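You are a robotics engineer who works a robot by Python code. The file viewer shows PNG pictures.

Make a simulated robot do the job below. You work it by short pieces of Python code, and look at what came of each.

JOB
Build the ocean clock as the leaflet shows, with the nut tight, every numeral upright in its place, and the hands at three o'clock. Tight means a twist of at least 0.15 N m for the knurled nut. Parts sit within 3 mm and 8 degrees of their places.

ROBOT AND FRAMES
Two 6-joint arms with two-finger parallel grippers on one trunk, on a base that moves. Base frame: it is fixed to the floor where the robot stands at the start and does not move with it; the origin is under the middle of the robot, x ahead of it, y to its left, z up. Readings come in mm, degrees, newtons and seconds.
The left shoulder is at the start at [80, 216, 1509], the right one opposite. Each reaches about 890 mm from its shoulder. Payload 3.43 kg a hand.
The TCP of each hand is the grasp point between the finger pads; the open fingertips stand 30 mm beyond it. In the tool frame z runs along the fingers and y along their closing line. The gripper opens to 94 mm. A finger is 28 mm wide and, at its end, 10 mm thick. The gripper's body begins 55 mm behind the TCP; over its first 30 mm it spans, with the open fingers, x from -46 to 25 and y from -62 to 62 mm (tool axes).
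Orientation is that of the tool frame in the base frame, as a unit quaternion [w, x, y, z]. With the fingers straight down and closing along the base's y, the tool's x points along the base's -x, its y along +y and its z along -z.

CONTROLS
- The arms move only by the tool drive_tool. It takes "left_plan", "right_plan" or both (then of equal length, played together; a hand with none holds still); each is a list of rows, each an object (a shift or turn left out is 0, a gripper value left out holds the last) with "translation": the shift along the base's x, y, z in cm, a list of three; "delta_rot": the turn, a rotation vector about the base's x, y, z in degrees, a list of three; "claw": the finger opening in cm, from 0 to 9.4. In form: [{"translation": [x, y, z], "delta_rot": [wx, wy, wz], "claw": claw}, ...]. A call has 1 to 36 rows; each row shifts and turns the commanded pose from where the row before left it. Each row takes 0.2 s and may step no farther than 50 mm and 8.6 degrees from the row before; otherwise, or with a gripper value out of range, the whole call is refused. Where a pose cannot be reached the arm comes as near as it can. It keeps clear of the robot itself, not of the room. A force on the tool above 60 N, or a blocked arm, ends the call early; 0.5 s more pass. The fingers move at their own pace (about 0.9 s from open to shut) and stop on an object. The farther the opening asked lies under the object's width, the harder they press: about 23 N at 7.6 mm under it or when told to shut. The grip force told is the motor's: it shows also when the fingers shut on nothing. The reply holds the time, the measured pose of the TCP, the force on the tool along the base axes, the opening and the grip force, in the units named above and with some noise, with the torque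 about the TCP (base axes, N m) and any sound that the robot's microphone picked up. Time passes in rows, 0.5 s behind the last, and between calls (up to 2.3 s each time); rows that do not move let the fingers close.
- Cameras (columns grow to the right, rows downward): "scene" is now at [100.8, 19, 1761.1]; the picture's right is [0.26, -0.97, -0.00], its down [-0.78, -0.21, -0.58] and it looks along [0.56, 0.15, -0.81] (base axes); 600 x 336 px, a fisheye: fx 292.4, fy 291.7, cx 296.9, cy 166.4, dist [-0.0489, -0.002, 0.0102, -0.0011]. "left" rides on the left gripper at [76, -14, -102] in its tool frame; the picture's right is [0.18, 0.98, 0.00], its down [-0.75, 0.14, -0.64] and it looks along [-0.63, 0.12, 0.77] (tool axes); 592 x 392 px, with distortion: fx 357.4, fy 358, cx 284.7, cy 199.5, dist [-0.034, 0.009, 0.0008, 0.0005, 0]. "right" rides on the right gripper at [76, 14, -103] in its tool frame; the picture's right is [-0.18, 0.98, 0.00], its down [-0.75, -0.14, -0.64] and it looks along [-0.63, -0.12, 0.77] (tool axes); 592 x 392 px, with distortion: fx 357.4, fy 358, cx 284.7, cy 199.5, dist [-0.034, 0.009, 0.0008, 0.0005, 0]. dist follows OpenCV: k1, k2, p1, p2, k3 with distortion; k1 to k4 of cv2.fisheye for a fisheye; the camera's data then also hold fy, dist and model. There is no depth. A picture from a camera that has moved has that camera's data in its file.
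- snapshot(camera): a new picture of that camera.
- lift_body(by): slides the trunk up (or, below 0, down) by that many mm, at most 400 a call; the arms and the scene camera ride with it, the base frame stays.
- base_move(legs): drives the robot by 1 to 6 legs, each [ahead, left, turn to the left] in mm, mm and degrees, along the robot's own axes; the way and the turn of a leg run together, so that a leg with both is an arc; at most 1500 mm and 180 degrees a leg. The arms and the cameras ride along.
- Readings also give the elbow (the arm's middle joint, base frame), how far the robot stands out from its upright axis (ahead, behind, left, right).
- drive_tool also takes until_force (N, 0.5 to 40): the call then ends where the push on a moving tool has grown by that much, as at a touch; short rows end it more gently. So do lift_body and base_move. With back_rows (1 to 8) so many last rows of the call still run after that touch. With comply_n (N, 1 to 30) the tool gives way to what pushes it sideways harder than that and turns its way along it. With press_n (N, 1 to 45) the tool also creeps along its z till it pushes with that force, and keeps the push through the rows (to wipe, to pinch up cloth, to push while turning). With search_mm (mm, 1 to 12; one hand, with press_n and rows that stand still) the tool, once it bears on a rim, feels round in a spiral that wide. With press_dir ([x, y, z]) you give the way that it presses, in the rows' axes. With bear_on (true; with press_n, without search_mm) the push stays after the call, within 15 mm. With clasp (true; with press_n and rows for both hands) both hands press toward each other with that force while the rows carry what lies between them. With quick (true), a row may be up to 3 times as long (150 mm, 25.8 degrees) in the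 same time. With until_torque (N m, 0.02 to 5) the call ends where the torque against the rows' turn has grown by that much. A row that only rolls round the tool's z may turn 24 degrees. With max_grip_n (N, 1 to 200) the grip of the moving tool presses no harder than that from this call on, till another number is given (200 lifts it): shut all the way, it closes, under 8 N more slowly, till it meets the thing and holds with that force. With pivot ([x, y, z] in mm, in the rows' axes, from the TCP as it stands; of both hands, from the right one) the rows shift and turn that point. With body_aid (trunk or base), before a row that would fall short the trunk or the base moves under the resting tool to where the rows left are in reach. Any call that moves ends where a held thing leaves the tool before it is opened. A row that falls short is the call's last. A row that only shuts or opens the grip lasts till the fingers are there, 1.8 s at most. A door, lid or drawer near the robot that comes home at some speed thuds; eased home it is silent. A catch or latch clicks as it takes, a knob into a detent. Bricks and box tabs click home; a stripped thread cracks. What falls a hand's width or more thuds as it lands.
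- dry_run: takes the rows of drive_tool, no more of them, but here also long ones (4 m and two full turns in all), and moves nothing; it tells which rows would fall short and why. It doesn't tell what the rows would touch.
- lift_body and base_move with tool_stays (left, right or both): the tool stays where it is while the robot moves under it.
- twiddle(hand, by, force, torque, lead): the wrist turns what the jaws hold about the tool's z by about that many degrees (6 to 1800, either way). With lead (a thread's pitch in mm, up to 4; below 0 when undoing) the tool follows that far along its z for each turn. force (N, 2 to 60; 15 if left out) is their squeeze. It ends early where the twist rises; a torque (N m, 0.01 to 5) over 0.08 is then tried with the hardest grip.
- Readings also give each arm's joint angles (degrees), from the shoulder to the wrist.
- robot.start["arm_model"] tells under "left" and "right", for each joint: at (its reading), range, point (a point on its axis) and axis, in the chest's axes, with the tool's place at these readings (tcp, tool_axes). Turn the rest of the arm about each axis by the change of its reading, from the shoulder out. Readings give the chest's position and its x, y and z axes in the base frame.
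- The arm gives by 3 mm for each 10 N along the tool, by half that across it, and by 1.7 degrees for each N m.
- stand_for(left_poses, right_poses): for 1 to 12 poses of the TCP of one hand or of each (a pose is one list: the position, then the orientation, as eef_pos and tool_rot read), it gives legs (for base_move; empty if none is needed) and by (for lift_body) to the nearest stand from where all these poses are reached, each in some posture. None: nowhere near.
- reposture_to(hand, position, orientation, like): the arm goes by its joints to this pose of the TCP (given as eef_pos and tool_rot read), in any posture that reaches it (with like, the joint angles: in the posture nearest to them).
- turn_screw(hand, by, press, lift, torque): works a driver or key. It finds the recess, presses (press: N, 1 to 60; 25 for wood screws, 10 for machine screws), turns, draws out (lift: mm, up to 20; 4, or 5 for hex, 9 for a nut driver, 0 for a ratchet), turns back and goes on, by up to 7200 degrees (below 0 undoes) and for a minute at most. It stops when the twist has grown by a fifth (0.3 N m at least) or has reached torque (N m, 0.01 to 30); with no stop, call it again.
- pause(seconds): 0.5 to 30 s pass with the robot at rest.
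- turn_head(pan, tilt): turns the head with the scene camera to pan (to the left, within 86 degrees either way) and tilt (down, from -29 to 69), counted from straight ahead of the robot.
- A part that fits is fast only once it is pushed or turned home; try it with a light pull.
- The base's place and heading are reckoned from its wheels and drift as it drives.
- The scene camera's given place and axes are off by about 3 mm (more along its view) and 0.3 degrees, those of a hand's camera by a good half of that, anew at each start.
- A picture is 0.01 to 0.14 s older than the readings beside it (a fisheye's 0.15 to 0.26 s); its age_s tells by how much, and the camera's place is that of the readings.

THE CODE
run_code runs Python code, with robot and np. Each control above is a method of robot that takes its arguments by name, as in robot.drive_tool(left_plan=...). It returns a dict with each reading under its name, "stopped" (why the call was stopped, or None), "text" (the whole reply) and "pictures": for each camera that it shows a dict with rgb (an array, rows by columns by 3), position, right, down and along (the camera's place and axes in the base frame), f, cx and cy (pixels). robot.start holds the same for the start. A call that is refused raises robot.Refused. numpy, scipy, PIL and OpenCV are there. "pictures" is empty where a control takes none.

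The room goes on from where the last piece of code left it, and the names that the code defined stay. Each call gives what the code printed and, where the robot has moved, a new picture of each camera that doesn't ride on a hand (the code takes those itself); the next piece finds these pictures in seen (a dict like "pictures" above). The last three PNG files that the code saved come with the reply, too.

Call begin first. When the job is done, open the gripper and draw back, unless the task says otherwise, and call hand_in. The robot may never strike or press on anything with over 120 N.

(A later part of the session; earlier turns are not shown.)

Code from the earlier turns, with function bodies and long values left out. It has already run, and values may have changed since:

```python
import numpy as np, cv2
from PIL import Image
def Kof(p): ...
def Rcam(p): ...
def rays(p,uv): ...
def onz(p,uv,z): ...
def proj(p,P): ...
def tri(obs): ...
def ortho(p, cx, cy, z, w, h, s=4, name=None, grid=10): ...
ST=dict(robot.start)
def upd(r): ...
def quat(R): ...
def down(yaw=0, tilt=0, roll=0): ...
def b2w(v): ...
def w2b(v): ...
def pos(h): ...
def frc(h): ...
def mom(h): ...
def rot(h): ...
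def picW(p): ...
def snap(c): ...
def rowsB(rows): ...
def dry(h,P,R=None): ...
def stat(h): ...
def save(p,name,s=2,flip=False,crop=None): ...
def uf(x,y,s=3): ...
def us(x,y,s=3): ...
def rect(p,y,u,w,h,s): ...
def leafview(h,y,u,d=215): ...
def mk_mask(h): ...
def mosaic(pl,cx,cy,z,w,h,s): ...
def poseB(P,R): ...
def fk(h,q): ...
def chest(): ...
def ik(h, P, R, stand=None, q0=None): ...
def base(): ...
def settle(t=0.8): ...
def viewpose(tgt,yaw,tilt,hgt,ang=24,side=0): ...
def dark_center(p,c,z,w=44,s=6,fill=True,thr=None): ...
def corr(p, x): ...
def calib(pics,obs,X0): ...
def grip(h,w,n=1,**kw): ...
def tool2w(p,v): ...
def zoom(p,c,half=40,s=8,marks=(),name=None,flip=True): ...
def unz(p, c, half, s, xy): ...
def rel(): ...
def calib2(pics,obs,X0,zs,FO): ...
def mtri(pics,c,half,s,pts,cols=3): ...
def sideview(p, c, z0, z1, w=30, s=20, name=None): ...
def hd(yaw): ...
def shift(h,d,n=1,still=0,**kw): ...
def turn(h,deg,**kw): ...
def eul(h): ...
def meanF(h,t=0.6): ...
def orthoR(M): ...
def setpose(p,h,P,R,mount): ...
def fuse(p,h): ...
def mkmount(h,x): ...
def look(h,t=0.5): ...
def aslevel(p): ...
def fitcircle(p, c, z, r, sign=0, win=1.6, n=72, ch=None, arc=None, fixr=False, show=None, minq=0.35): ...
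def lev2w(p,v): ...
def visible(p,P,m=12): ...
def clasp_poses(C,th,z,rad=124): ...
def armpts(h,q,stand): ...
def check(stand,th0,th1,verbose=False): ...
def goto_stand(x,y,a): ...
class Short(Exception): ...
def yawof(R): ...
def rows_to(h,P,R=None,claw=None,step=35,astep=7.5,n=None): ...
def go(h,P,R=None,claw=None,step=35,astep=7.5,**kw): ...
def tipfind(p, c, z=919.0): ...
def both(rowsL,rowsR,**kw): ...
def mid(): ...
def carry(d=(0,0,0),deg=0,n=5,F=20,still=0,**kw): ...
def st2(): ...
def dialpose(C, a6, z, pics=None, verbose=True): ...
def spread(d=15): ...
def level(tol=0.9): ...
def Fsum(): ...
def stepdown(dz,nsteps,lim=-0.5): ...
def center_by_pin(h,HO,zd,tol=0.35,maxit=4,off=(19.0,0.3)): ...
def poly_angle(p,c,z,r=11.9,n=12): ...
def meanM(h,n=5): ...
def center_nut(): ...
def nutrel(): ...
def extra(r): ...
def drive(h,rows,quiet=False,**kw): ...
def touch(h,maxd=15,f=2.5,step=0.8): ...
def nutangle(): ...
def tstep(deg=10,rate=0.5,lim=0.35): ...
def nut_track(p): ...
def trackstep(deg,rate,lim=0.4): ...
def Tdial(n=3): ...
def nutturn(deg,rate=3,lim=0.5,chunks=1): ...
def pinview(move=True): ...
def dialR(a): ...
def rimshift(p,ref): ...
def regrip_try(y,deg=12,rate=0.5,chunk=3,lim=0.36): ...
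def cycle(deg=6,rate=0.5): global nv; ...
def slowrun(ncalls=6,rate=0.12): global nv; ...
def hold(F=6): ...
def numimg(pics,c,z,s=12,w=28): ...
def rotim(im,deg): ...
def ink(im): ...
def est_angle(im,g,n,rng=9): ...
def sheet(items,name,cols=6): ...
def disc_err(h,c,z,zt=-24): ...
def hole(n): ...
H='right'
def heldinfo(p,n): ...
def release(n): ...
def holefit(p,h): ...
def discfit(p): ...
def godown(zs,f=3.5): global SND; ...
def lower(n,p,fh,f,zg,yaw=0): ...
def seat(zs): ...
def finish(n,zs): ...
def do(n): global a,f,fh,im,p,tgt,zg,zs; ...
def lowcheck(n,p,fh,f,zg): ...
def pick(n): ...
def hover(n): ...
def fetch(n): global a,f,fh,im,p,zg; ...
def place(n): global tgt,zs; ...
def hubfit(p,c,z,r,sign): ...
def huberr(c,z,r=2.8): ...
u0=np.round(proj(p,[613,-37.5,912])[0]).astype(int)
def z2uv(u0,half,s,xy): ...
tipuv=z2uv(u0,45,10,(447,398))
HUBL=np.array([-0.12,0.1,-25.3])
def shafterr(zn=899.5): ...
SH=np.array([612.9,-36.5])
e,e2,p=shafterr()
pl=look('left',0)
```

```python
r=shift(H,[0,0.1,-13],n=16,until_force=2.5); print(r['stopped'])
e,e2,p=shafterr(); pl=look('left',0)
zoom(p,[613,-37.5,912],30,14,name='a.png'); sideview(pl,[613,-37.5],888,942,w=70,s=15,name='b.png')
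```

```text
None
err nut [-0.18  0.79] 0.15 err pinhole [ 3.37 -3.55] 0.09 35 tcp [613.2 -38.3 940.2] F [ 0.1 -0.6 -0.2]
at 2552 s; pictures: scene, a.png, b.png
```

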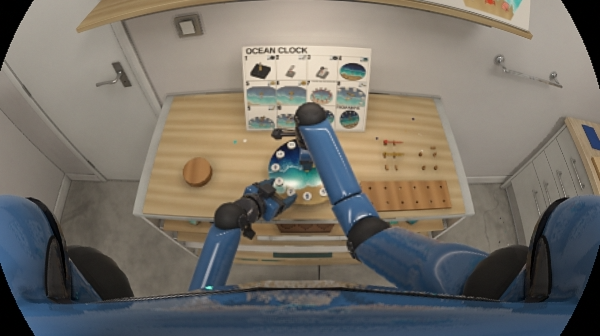

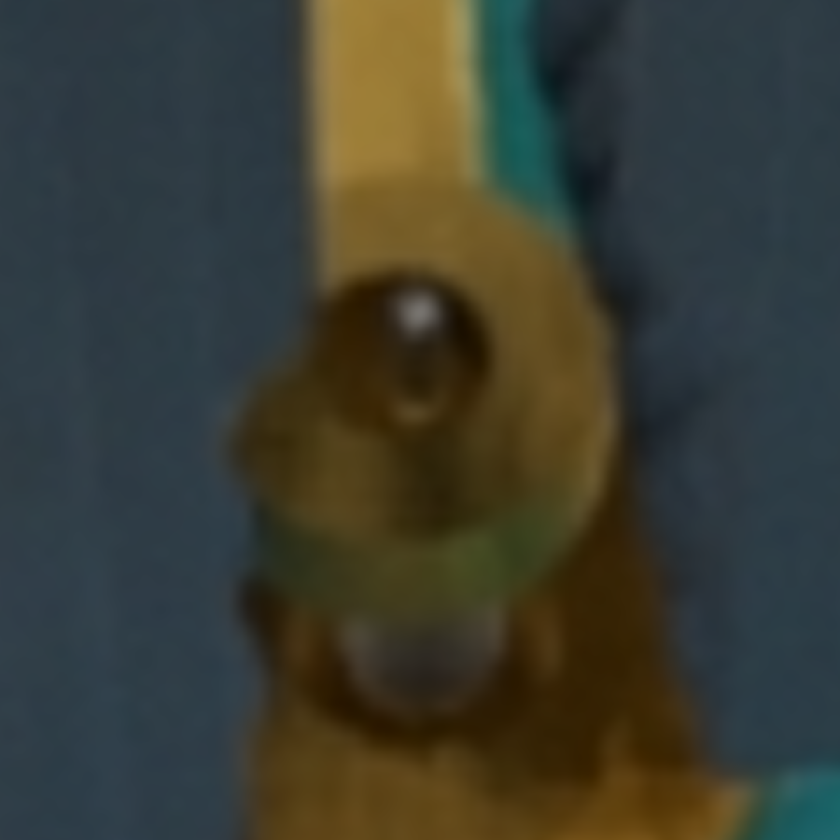

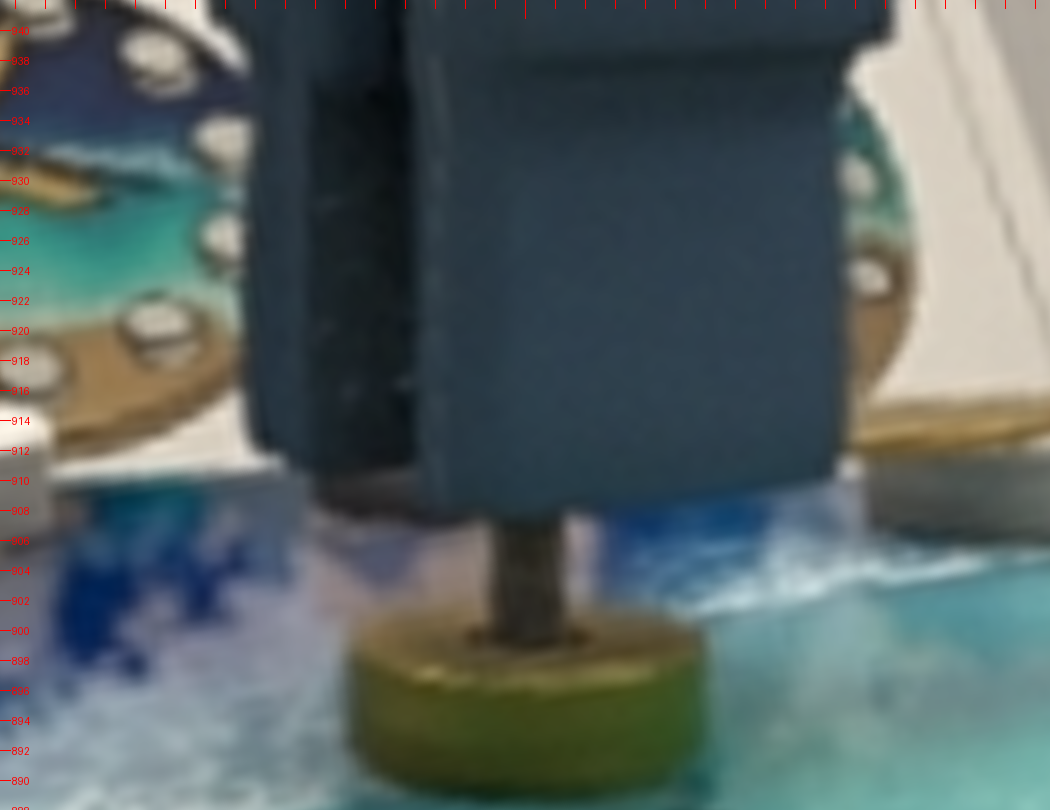

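```python
shift(H,[-0.3,0.95,0])
e,e2,p=shafterr(); zoom(p,[613,-37.5,912],30,14,name='c.png')
r=shift(H,[0,0,-9],n=18,until_force=3); print(r['stopped'])
e,e2,p=shafterr(); pl=look('left',0); stat(H)
zoom(p,[613,-37.5,912],30,14,name='a.png'); sideview(pl,[613,-37.5],888,942,w=70,s=15,name='b.png')
```

```text
err nut [ 0.69 -0.19] 0.13 err pinhole [ 3.33 -3.59] 0.08 34 tcp [612.4 -36.7 940.2] F [-0.9 -0.2  0.2]
None
err nut [0.58 1.26] 0.09 err pinhole [ 24.4  -11.72] 0.16 23 tcp [613.1 -37.1 931.3] F [-0.  -0.5 -0.5]
right pos [613.2 -36.4 931.4] eul [-90.2  -0.    0.2] F [-0.  -0.5 -0.5] M [ 0.04 -0.01  0.03] w 12.2 gf 12.2 j [-21.9, 22.9, 0.0, 76.2, -0.2, -99.0, 112.6] t 2556.8
at 2557 s; pictures: scene, c.png, a.png, b.png
```

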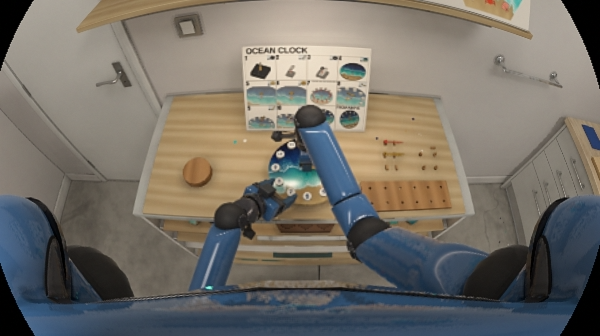

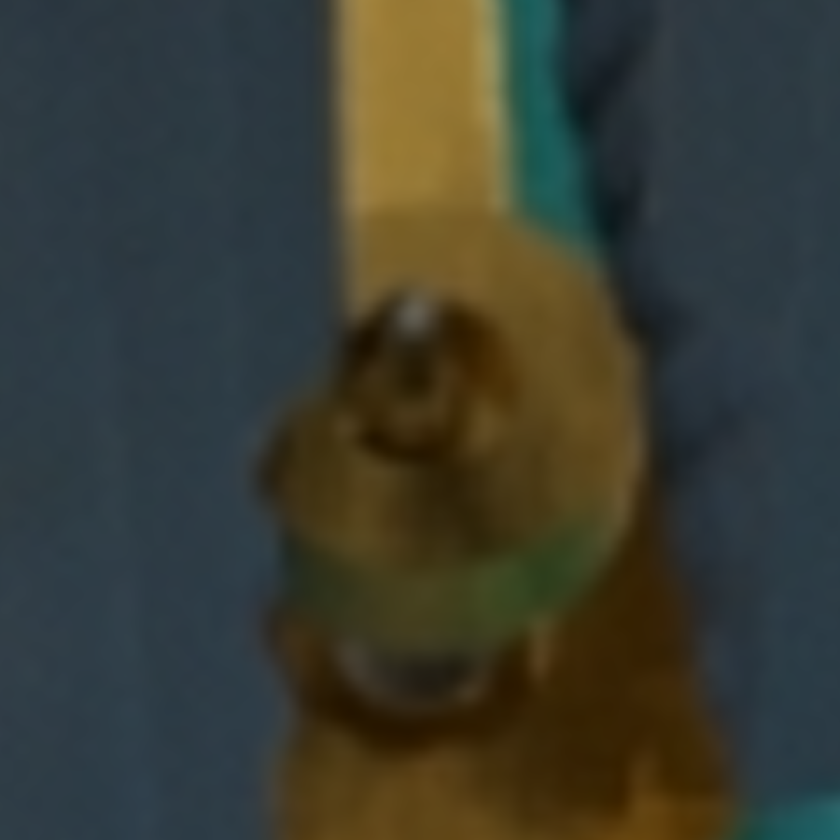

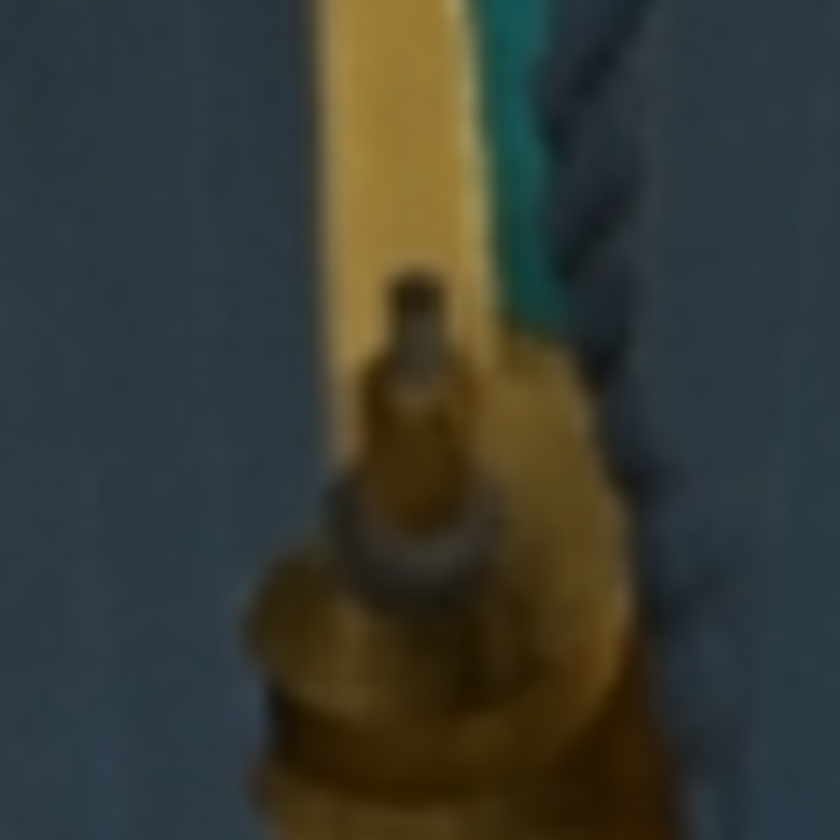

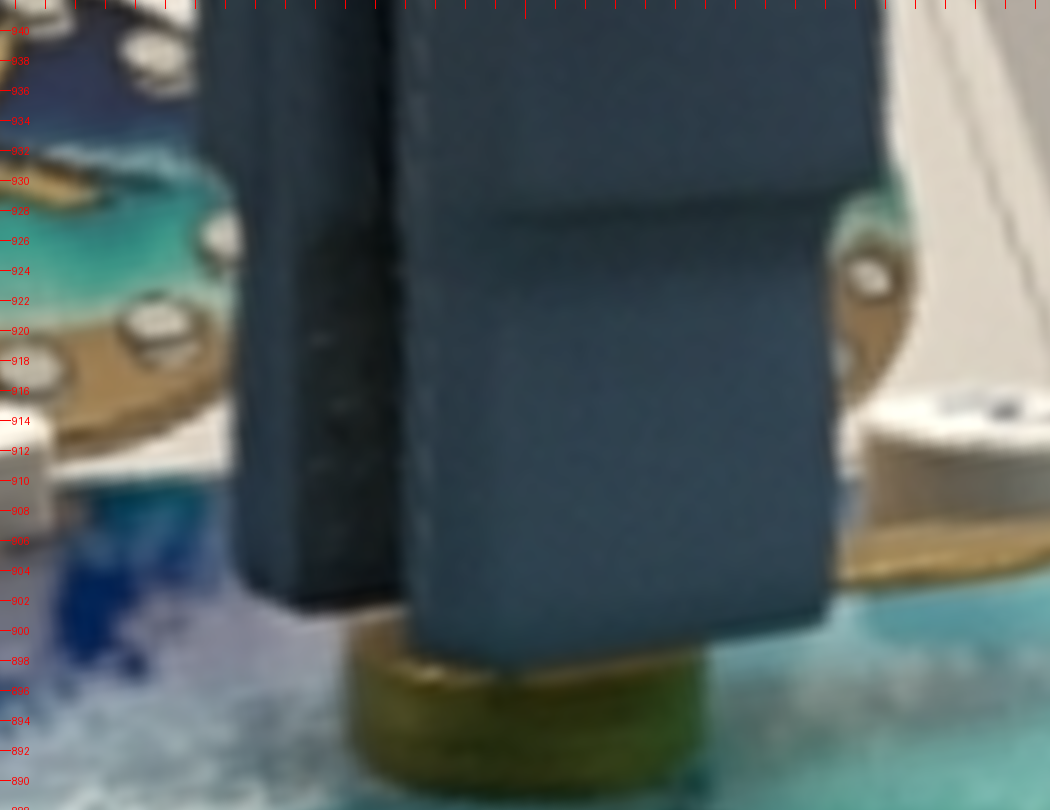

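```python
r=shift(H,[0,0,-4],n=10,until_force=4); print(r['stopped']); stat(H)
print(meanF(H))
p=look(H); pl=look('left',0)
zoom(p,[613,-37.5,912],30,14,name='a.png'); sideview(pl,[613,-37.5],888,942,w=70,s=15,name='b.png')
```

```text
STOPPED: stopped in row 6 (right hand): the force on the tool changed by as much as was asked; the commanded pose now lies on the row's line, as far along as the tool got
  ! heard: snap
stopped in row 6 (right hand): the force on the tool changed by as much as was asked; the commanded pose now lies on the row's line, as far along as the tool got
right pos [612.9 -37.5 931.9] eul [-90.4  -0.1   0.3] F [-0.3 -0.3  3.1] M [ 0.    0.03 -0.01] w 12.2 gf 11.6 j [-21.9, 22.9, 0.0, 76.2, -0.2, -99.0, 112.6] t 2558.5
[-0.354943   -0.61156804  3.1       ]
at 2560 s; pictures: scene, a.png, b.png
```

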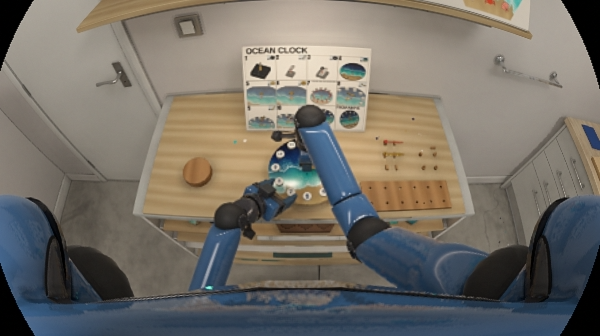

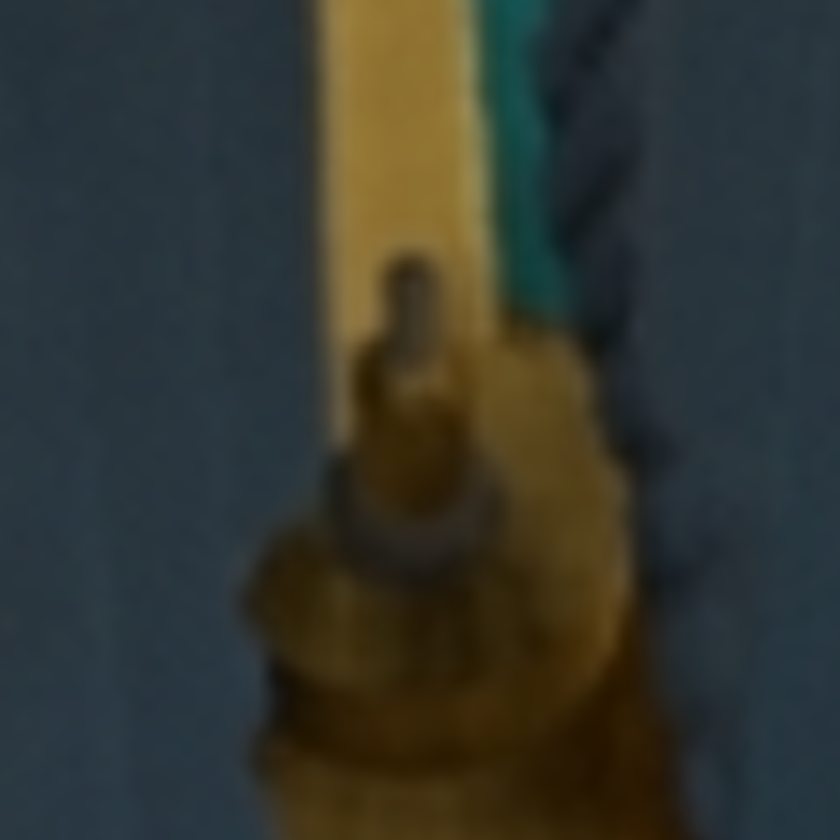

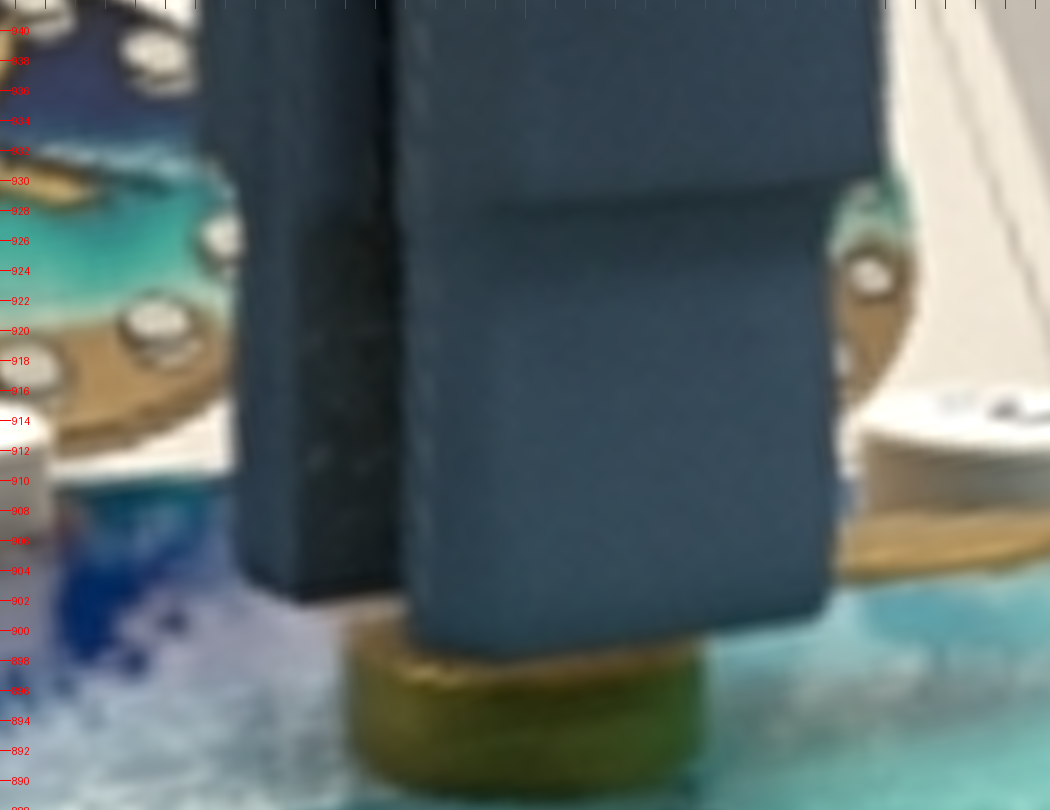

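```python
z0=pos(H)[2]
for i in range(9):
    shift(H,[0,0,0.55]); F=meanF(H)
    if F[2]<-1.4: break
print('pulled',F.round(1),round(pos(H)[2]-z0,1))
assert F[2]<-1.4
shift(H,[0,0,-0.7]); grip(H,26); stat(H)
r=shift(H,[0,0,26],n=8,until_force=3); print(r['stopped'])
go(H,[613,-45,965],down(-90),claw=60,step=10)
p=look(H); pl=look('left',0)
ortho(p,613,-75,903,150,110,s=7,name='a.png'); sideview(pl,[613,-37.5],888,932,w=70,s=15,name='b.png')
```

```text
pulled [-0.1  1.1 -1.6] 1.3
right pos [613.3 -37.6 932.9] eul [-90.2  -0.2  -0. ] F [ 0.6  0.9 -0.4] M [ 0.02 -0.02 -0.01] w 26.6 gf 0.0 j [-21.8, 23.1, 0.0, 76.1, -0.1, -99.4, 112.6] t 2565.3
None
at 2569 s; pictures: scene, a.png, b.png
```

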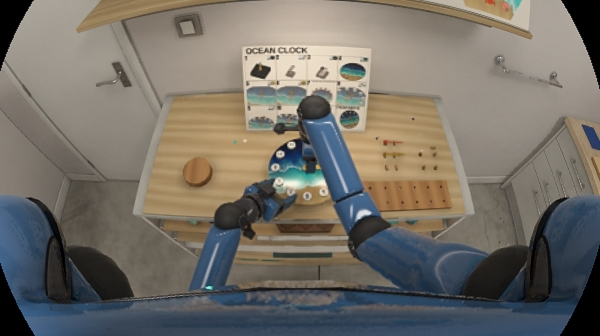

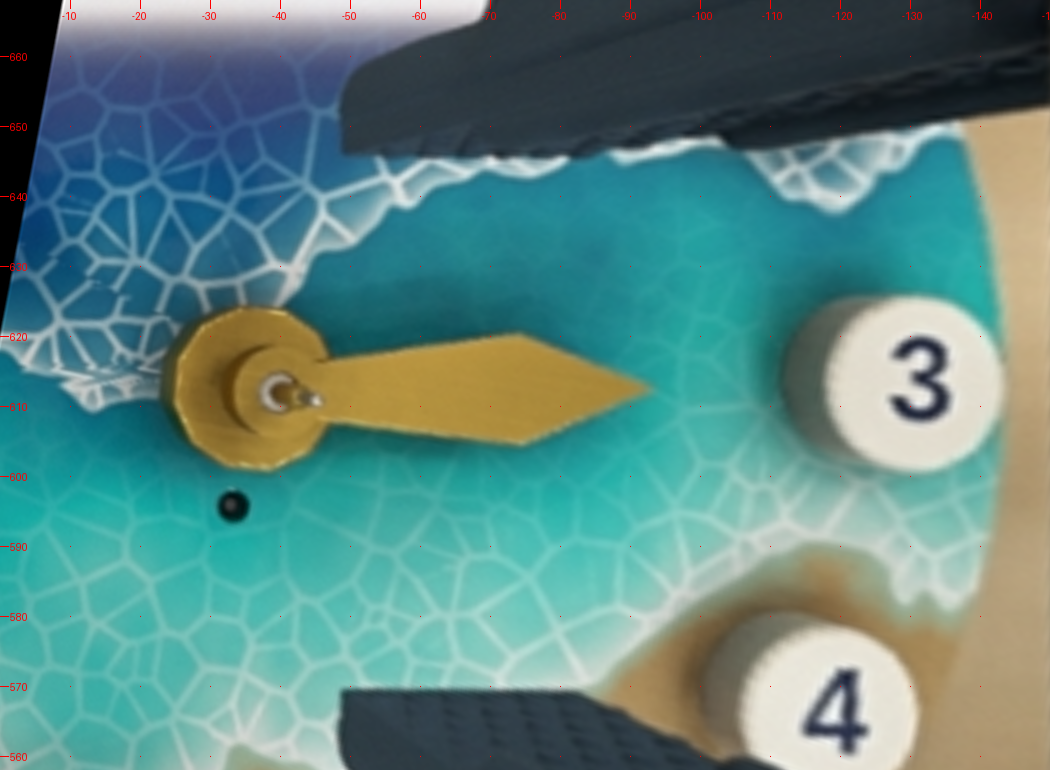

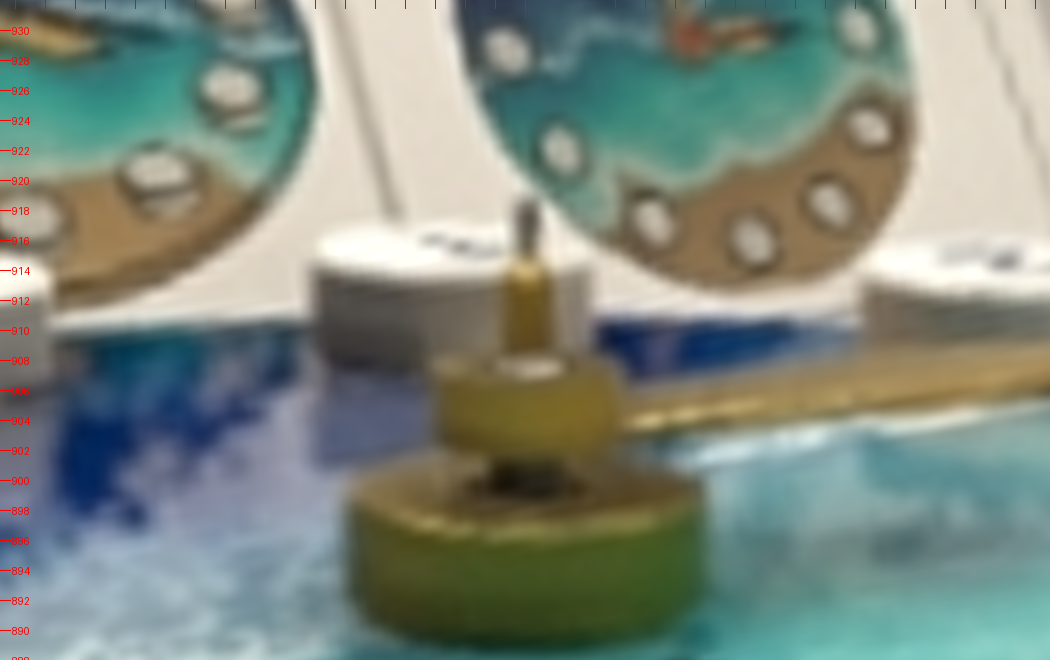

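```python
go(H,[613,-45,975],down(-90),step=10)
go(H,[660,-250,975],down(-90),claw=27,step=30)
go(H,[683,-307.5,940],down(-90),step=25)
go(H,[683,-307.5,912],down(-90),step=10,until_force=3)
p=look(H)
fs=[fitcircle(p,[683+dx,-307.5+dy],876,1.9,sign=1,win=1.6) for dx in(-1.5,0,1.5) for dy in(-1.5,0,1.5)]
f=min(fs,key=lambda f:f[2]+abs(f[1]-1.9)+(72-f[3])*0.01); print(f)
ortho(p,683,-338,876,100,40,s=10,name='b.png',grid=5)
e,p,f=huberr(f[0],876,1.9); assert f[2]<0.1 and np.abs(e).max()<3.5
shift(H,[e[0],e[1],0]); e,p,f=huberr(f[0],876,1.9); assert np.abs(e).max()<1.8
t=touch(H,24,2.5,0.8); print(t); settle(0.5); stat(H); zt=pos(H)[2]
shift(H,[0,0,8.8],n=3)
e,p,f=huberr(f[0],876,1.9); stat(H)
save(p,'a.png',flip=True)
```

```text
(array([ 683.92260467, -307.20722206,  876.        ]), np.float64(1.9128257442447256), 0.0016222855716022666, 72)
err [-1.    1.46] r 1.94 0.01 tcp [ 684.9 -308.7  911.2]
err [-0.28  0.31] r 1.92 0.01 tcp [ 684.4 -307.8  912.3]
True
right pos [ 683.1 -306.3  892.3] eul [-90.1   0.1   0.1] F [1.  0.4 0.8] M [ 0.    0.01 -0.03] w 27.0 gf 0.1 j [9.4, 31.2, 0.0, 55.7, 0.0, -86.8, 81.1] t 2583.1
err [0.14 0.72] r 1.95 0.0 tcp [ 683.2 -307.8  900.3]
right pos [ 683.3 -307.1  900.3] eul [-90.1   0.    0. ] F [-0.9 -0.5 -0.8] M [-0.03 -0.02  0.  ] w 27.5 gf 0.0 j [9.4, 31.0, 0.0, 57.5, 0.0, -88.4, 81.1] t 2584.7
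at 2585 s; pictures: scene, b.png, a.png
```

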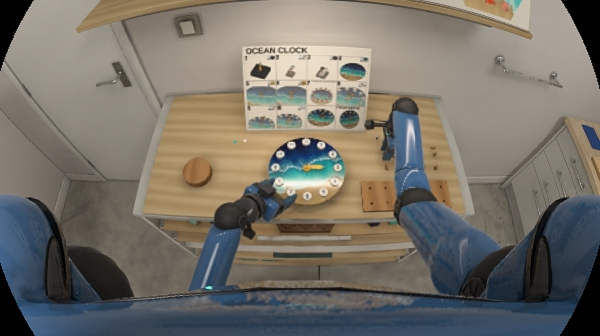

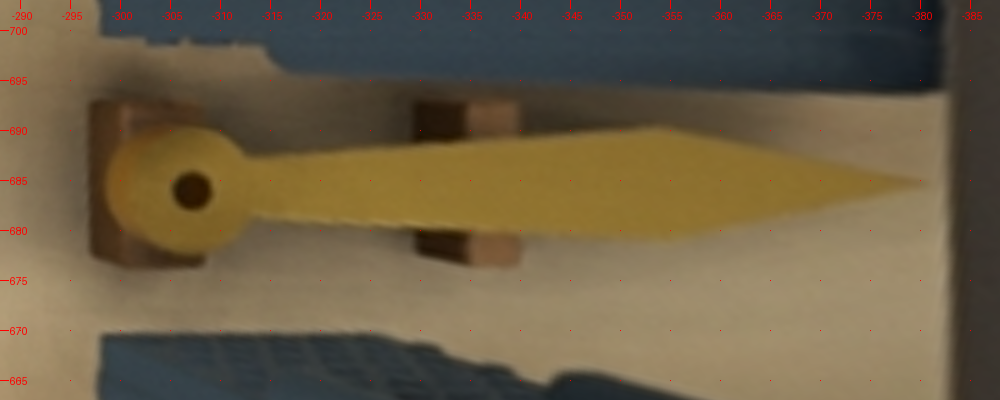

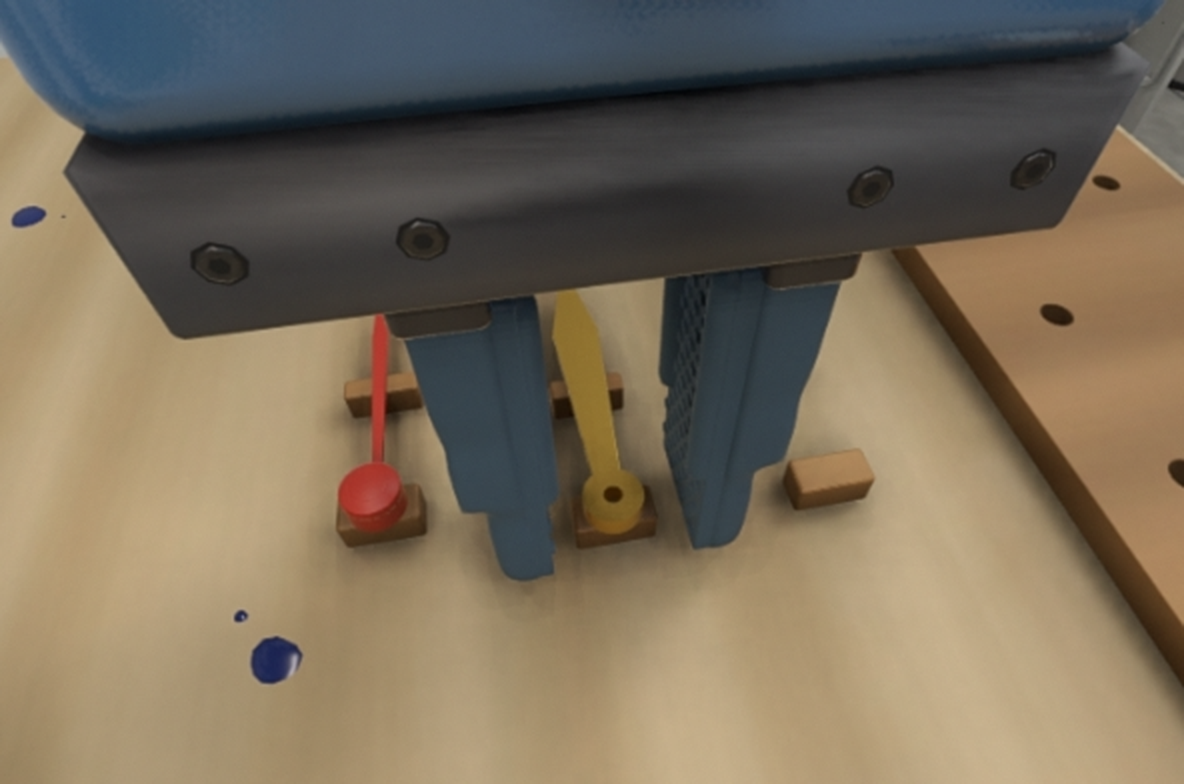

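```python
grip(H,19.5); shift(H,[0.1,0.4,0.8])
e,p,f=huberr(f[0],876,1.9)
if np.linalg.norm(e)>1.2 or abs(pos(H)[2]-901.2)>0.9:
    shift(H,[e[0]*.7,e[1]*.7,(901.2-pos(H)[2])*.6]); e,p,f=huberr(f[0],876,1.9)
grip(H,0,max_grip_n=12); settle(0.5); stat(H)
e,pg,f=huberr(f[0],876,1.9); zg=pg['P'][2]
assert 11<ST['right_gripper_width']<13.5
shift(H,[0,0,8],n=4,until_force=4); p=look(H); stat(H)
a=ortho(aslevel(pg),20,0,-29,30,80,s=12); b=ortho(aslevel(p),20,0,-29,30,80,s=12); Image.fromarray(np.hstack([a,b])).save('b.png')
print(fitcircle(aslevel(pg),[0,0],876-zg,1.9,sign=1,win=1.5))
```

```text
err [0.68 0.19] r 1.94 0.04 tcp [ 681.8 -306.9  900.8]
right pos [ 682.8 -306.1  900.8] eul [-90.   0.   0.] F [-0.6  0.8  1.6] M [ 0.01 -0.    0.05] w 12.2 gf 10.9 j [9.3, 31.0, 0.0, 57.7, 0.0, -88.7, 81.1] t 2587.9
err [0.21 0.23] r 1.9 0.05 tcp [ 682.4 -307.   901.1]
right pos [ 682.8 -305.6  910.9] eul [-90.    0.1   0.1] F [-0.5  0.2  0. ] M [0.02 0.01 0.04] w 12.2 gf 10.6 j [9.3, 30.6, 0.0, 59.9, 0.0, -90.5, 81.1] t 2590.2
(array([ -0.2248074 ,   0.21680003, -25.05124592]), np.float64(1.8971016777155276), 0.04962873314093086, 71)
at 2590 s; pictures: scene, b.png
```

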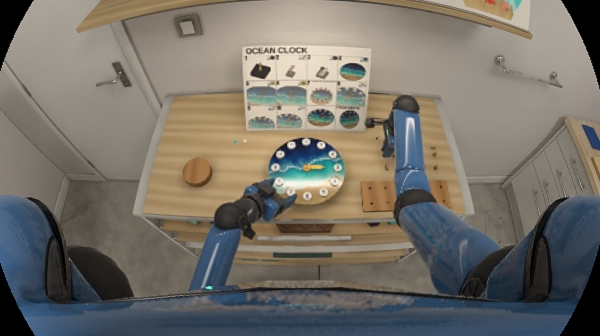

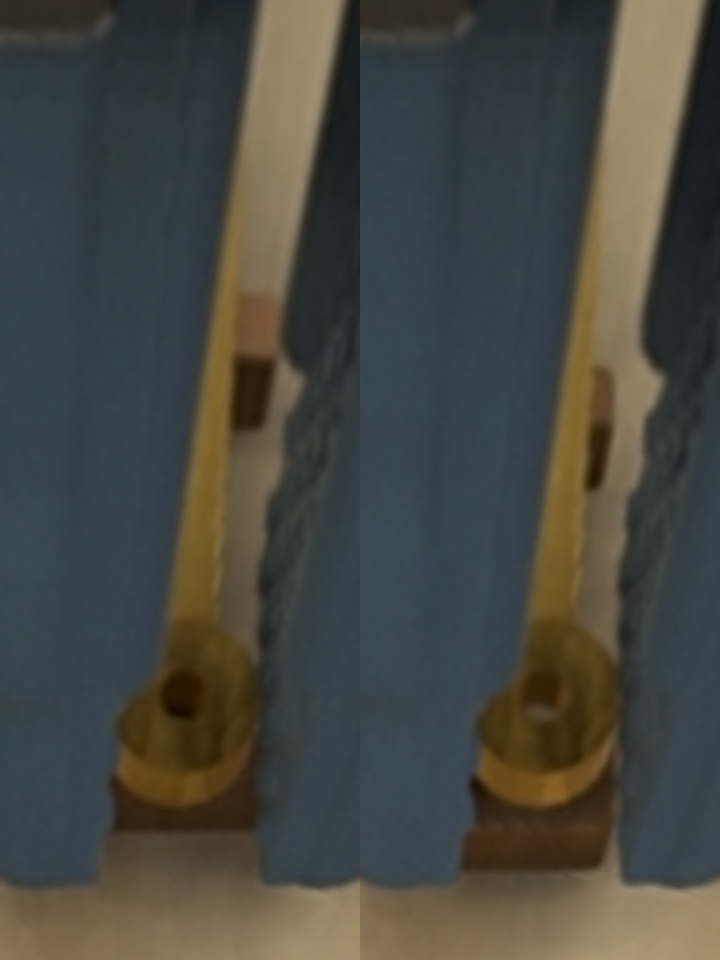

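```python
HUBL=np.array([-0.22,0.2,-25.05])
go(H,[683,-306,975],down(-90),step=15)
go('left',[520,80,975],down(-45,45),step=20)
go('left',[600,105,975],down(-85,48),step=20)
go('left',[603,85,948],down(-85,50),step=15,until_force=4)
go(H,[613,-150,975],down(0),step=25)
go(H,[613,-37,975],down(0),step=20,until_force=6)
go(H,[613,-37,963],down(0),step=10,until_force=4)
p=look(H); pl=look('left',0); stat(H); stat('left')
save(p,'a.png',flip=True); sideview(pl,[613,-37.5],888,942,w=70,s=15,name='b.png')
zoom(p,[613,-37.5,912],40,11,name='c.png')
```

```text
right pos [612.  -38.1 963. ] eul [ 0.1 -0.2  0.2] F [ 0.3 -0.   0. ] M [-0.    0.02  0.02] w 12.2 gf 9.8 j [-21.7, 23.1, 0.0, 81.6, 0.1, -104.4, 22.0] t 2605.6
left pos [603.3  86.2 949.4] eul [-84.8 -49.8   0.2] F [-0.6 -0.9  0. ] M [ 0.   -0.02 -0.01] w 69.4 gf 0.0 j [4.1, 13.2, 0.0, 80.4, 49.9, -91.7, -86.9] t 2605.6
at 2606 s; pictures: scene, a.png, b.png, c.png
```

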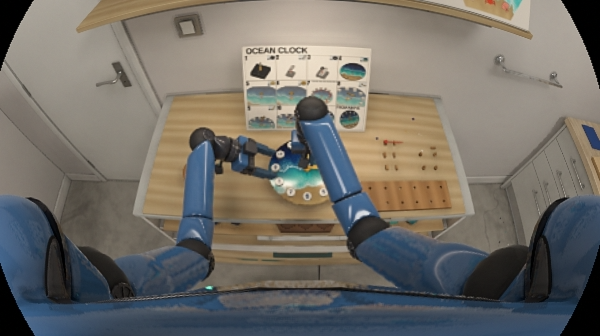

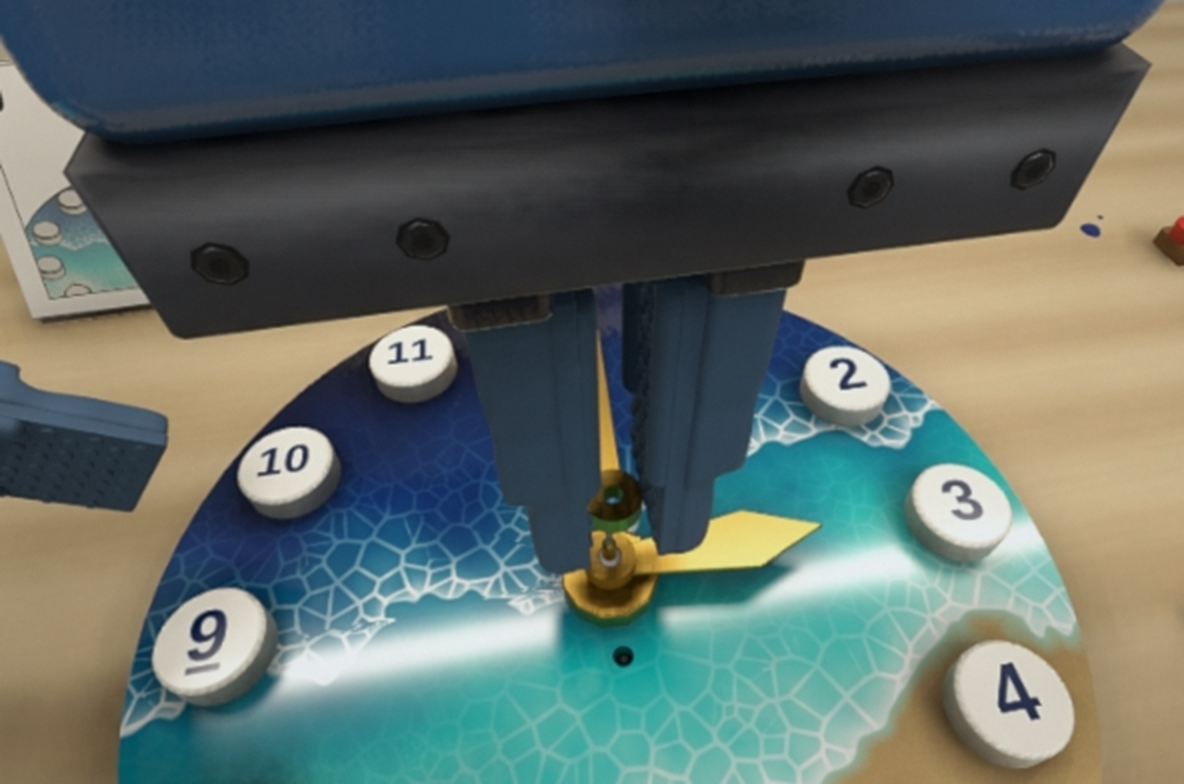

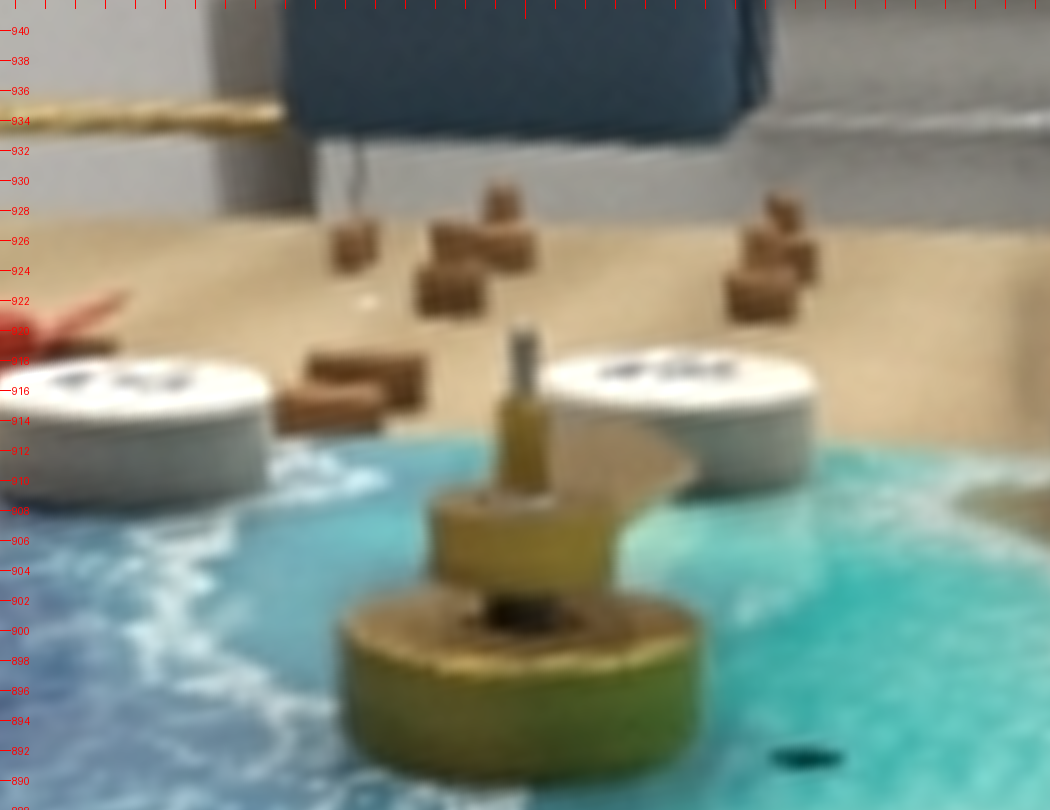

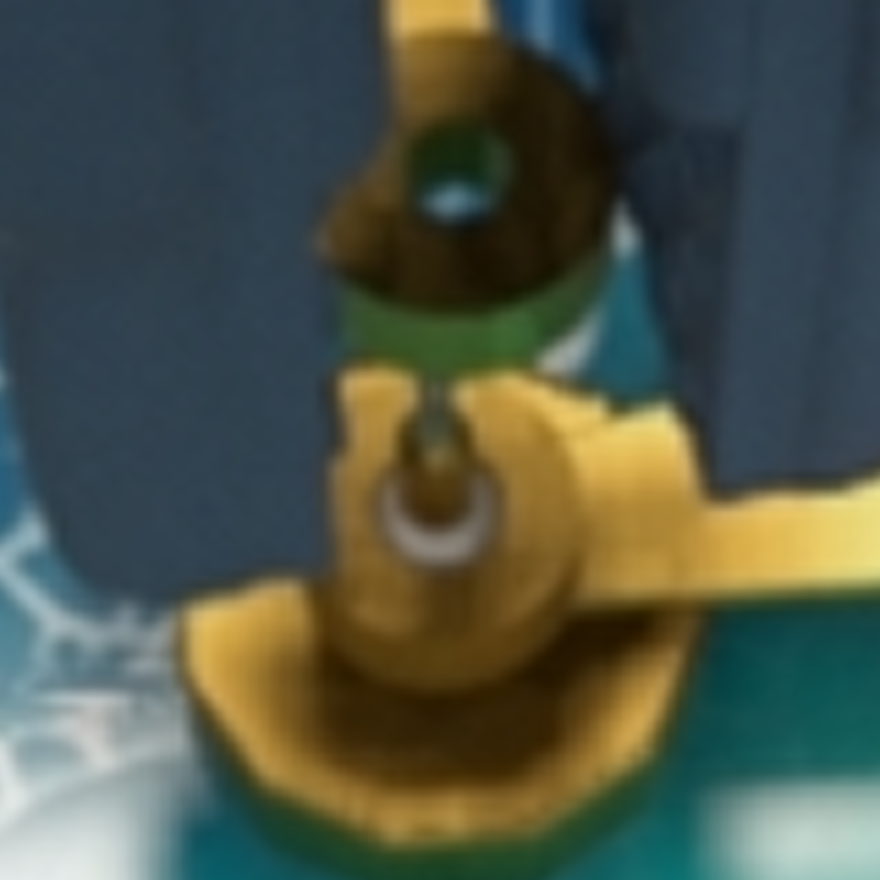

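```python
def shafterr2(zw=907.7):
    p=look(H); y=yawof(p['R']); hub=lev2w(p,HUBL)
    ph=fitcircle(p,SH[:2]-[18.9,0.1],891.2,2.4,sign=1,win=2.2)
    g=fitcircle(p,ph[0][:2]+[18.85,0.1],zw,2.7,sign=-1,win=1.2,arc=(y+100,y+260),fixr=True,ch=[0,0,1])
    e=(g[0]-hub)[:2]; e2=(ph[0]+[18.85,0.1,0]-hub)[:2]
    print('err white',e.round(2),round(g[2],2),'err pinhole',e2.round(2),round(ph[2],2),ph[3],'tcp',p['P'].round(1),'F',frc(H).round(1)); return e,e2,p
e,e2,p=shafterr2()
# projected finger corners in the left view, to compare
def marks(p,pl,name,z0=900,z1=942,w=44,s=22):
    im=sideview(pl,[613,-37.5],z0,z1,w=w,s=s); Image.fromarray(im).save(name)
shift(H,[e2[0]*0.5+0.65,e2[1],-11],n=3,until_force=3)
e,e2,p=shafterr2(); pl=look('left',0)
marks(p,pl,'b.png'); zoom(p,[613,-37.5,912],30,14,name='c.png')
```

```text
err white [0.99 0.58] 0.13 err pinhole [1.15 0.7 ] 0.01 72 tcp [612.7 -37.9 963.4] F [-0.9 -0.9 -0.2]
err white [-1.03  0.79] 0.04 err pinhole [-0.51  0.83] 0.04 72 tcp [612.8 -38.2 951.5] F [ 0.6  0.2 -0.6]
at 2608 s; pictures: scene, b.png, c.png
```

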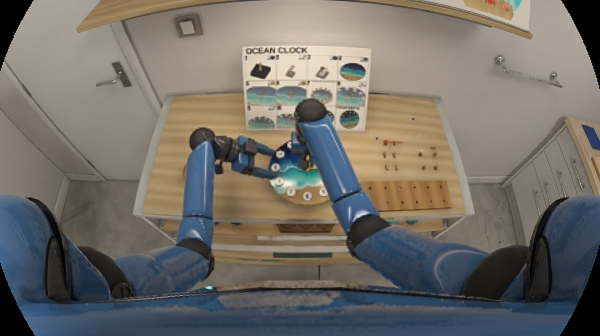

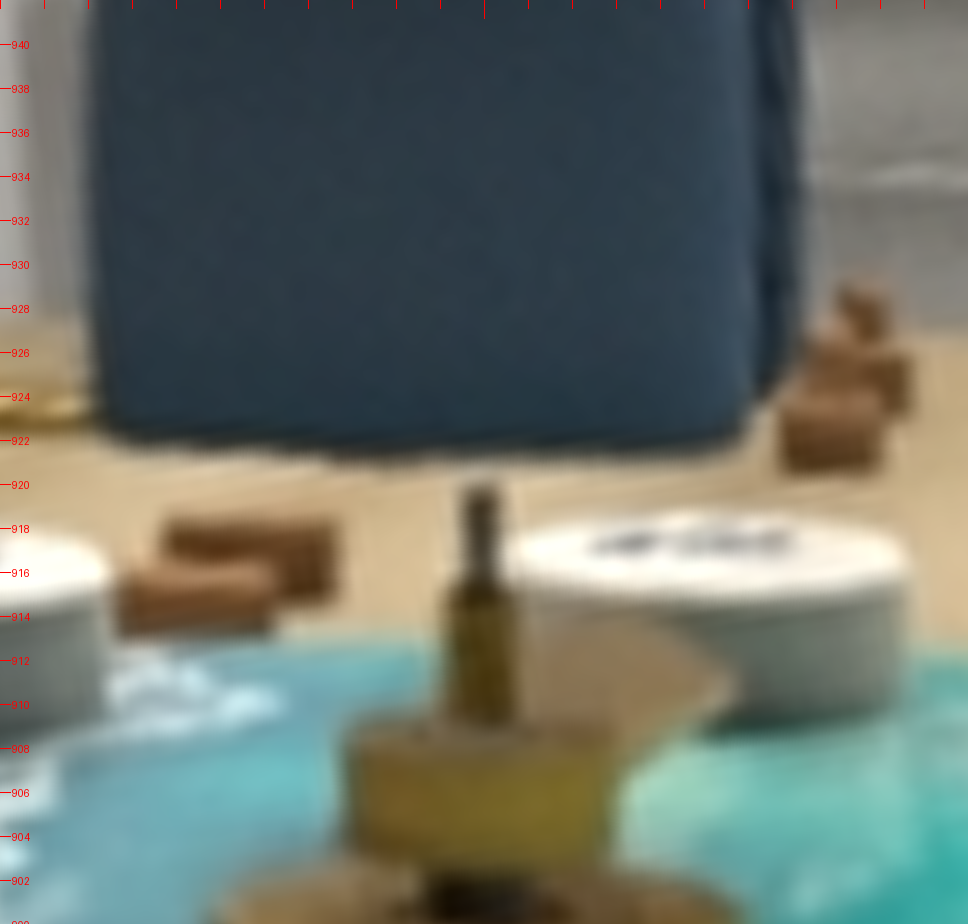

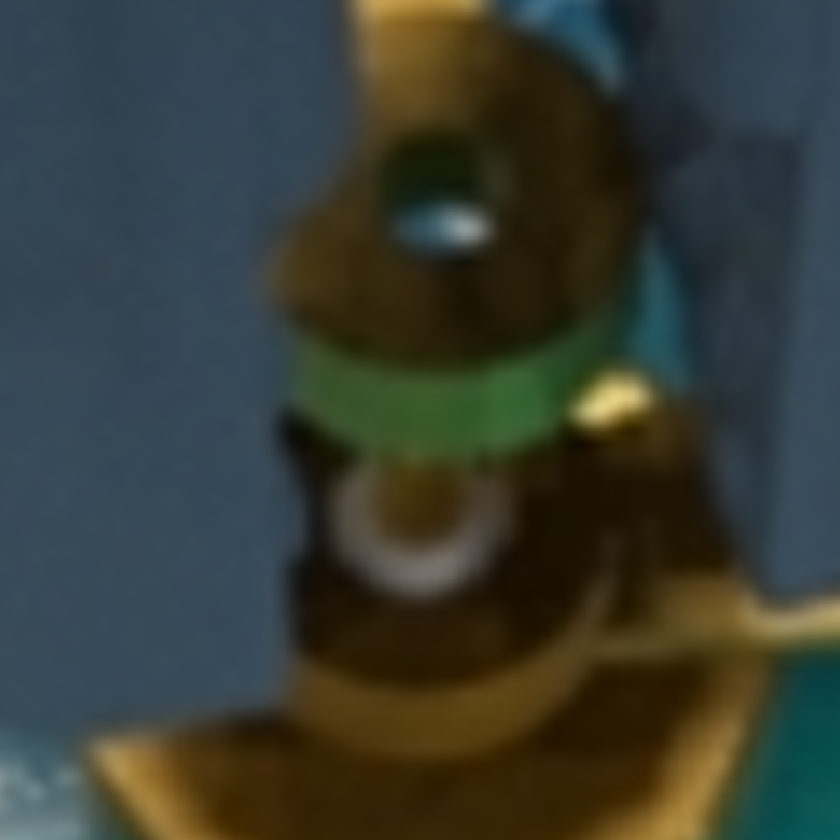

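```python
shift(H,[-0.5,0.8,0])
e,e2,p=shafterr2()
for i in range(3):
    em=(e+e2)/2+[0.2,0]
    if np.linalg.norm(em)<0.5: break
    shift(H,[em[0]*.7,em[1]*.7,0]); e,e2,p=shafterr2()
r=shift(H,[0,0,-5.5],n=11,until_force=2.5,quiet=True); print(r['stopped'])
e,e2,p=shafterr2(); pl=look('left',0)
marks(p,pl,'b.png'); zoom(p,[613,-37.5,912],30,14,name='c.png')
```

```text
err white [ 0.08 -0.92] 0.04 err pinhole [ 0.46 -0.78] 0.04 72 tcp [613.9 -35.8 952.4] F [-0.5 -0.4  0.1]
err white [-1.27  0.03] 0.04 err pinhole [-0.86  0.18] 0.04 72 tcp [614.9 -37.1 952.8] F [ 0.2  0.9 -0.1]
err white [-0.68  0.06] 0.04 err pinhole [-0.24  0.17] 0.01 72 tcp [613.3 -37.6 952. ] F [0.1 0.4 0. ]
None
err white [-0.24 -0.05] 0.04 err pinhole [0.17 0.02] 0.04 72 tcp [613.6 -37.6 947.4] F [0.3 0.2 0.4]
at 2614 s; pictures: scene, b.png, c.png
```

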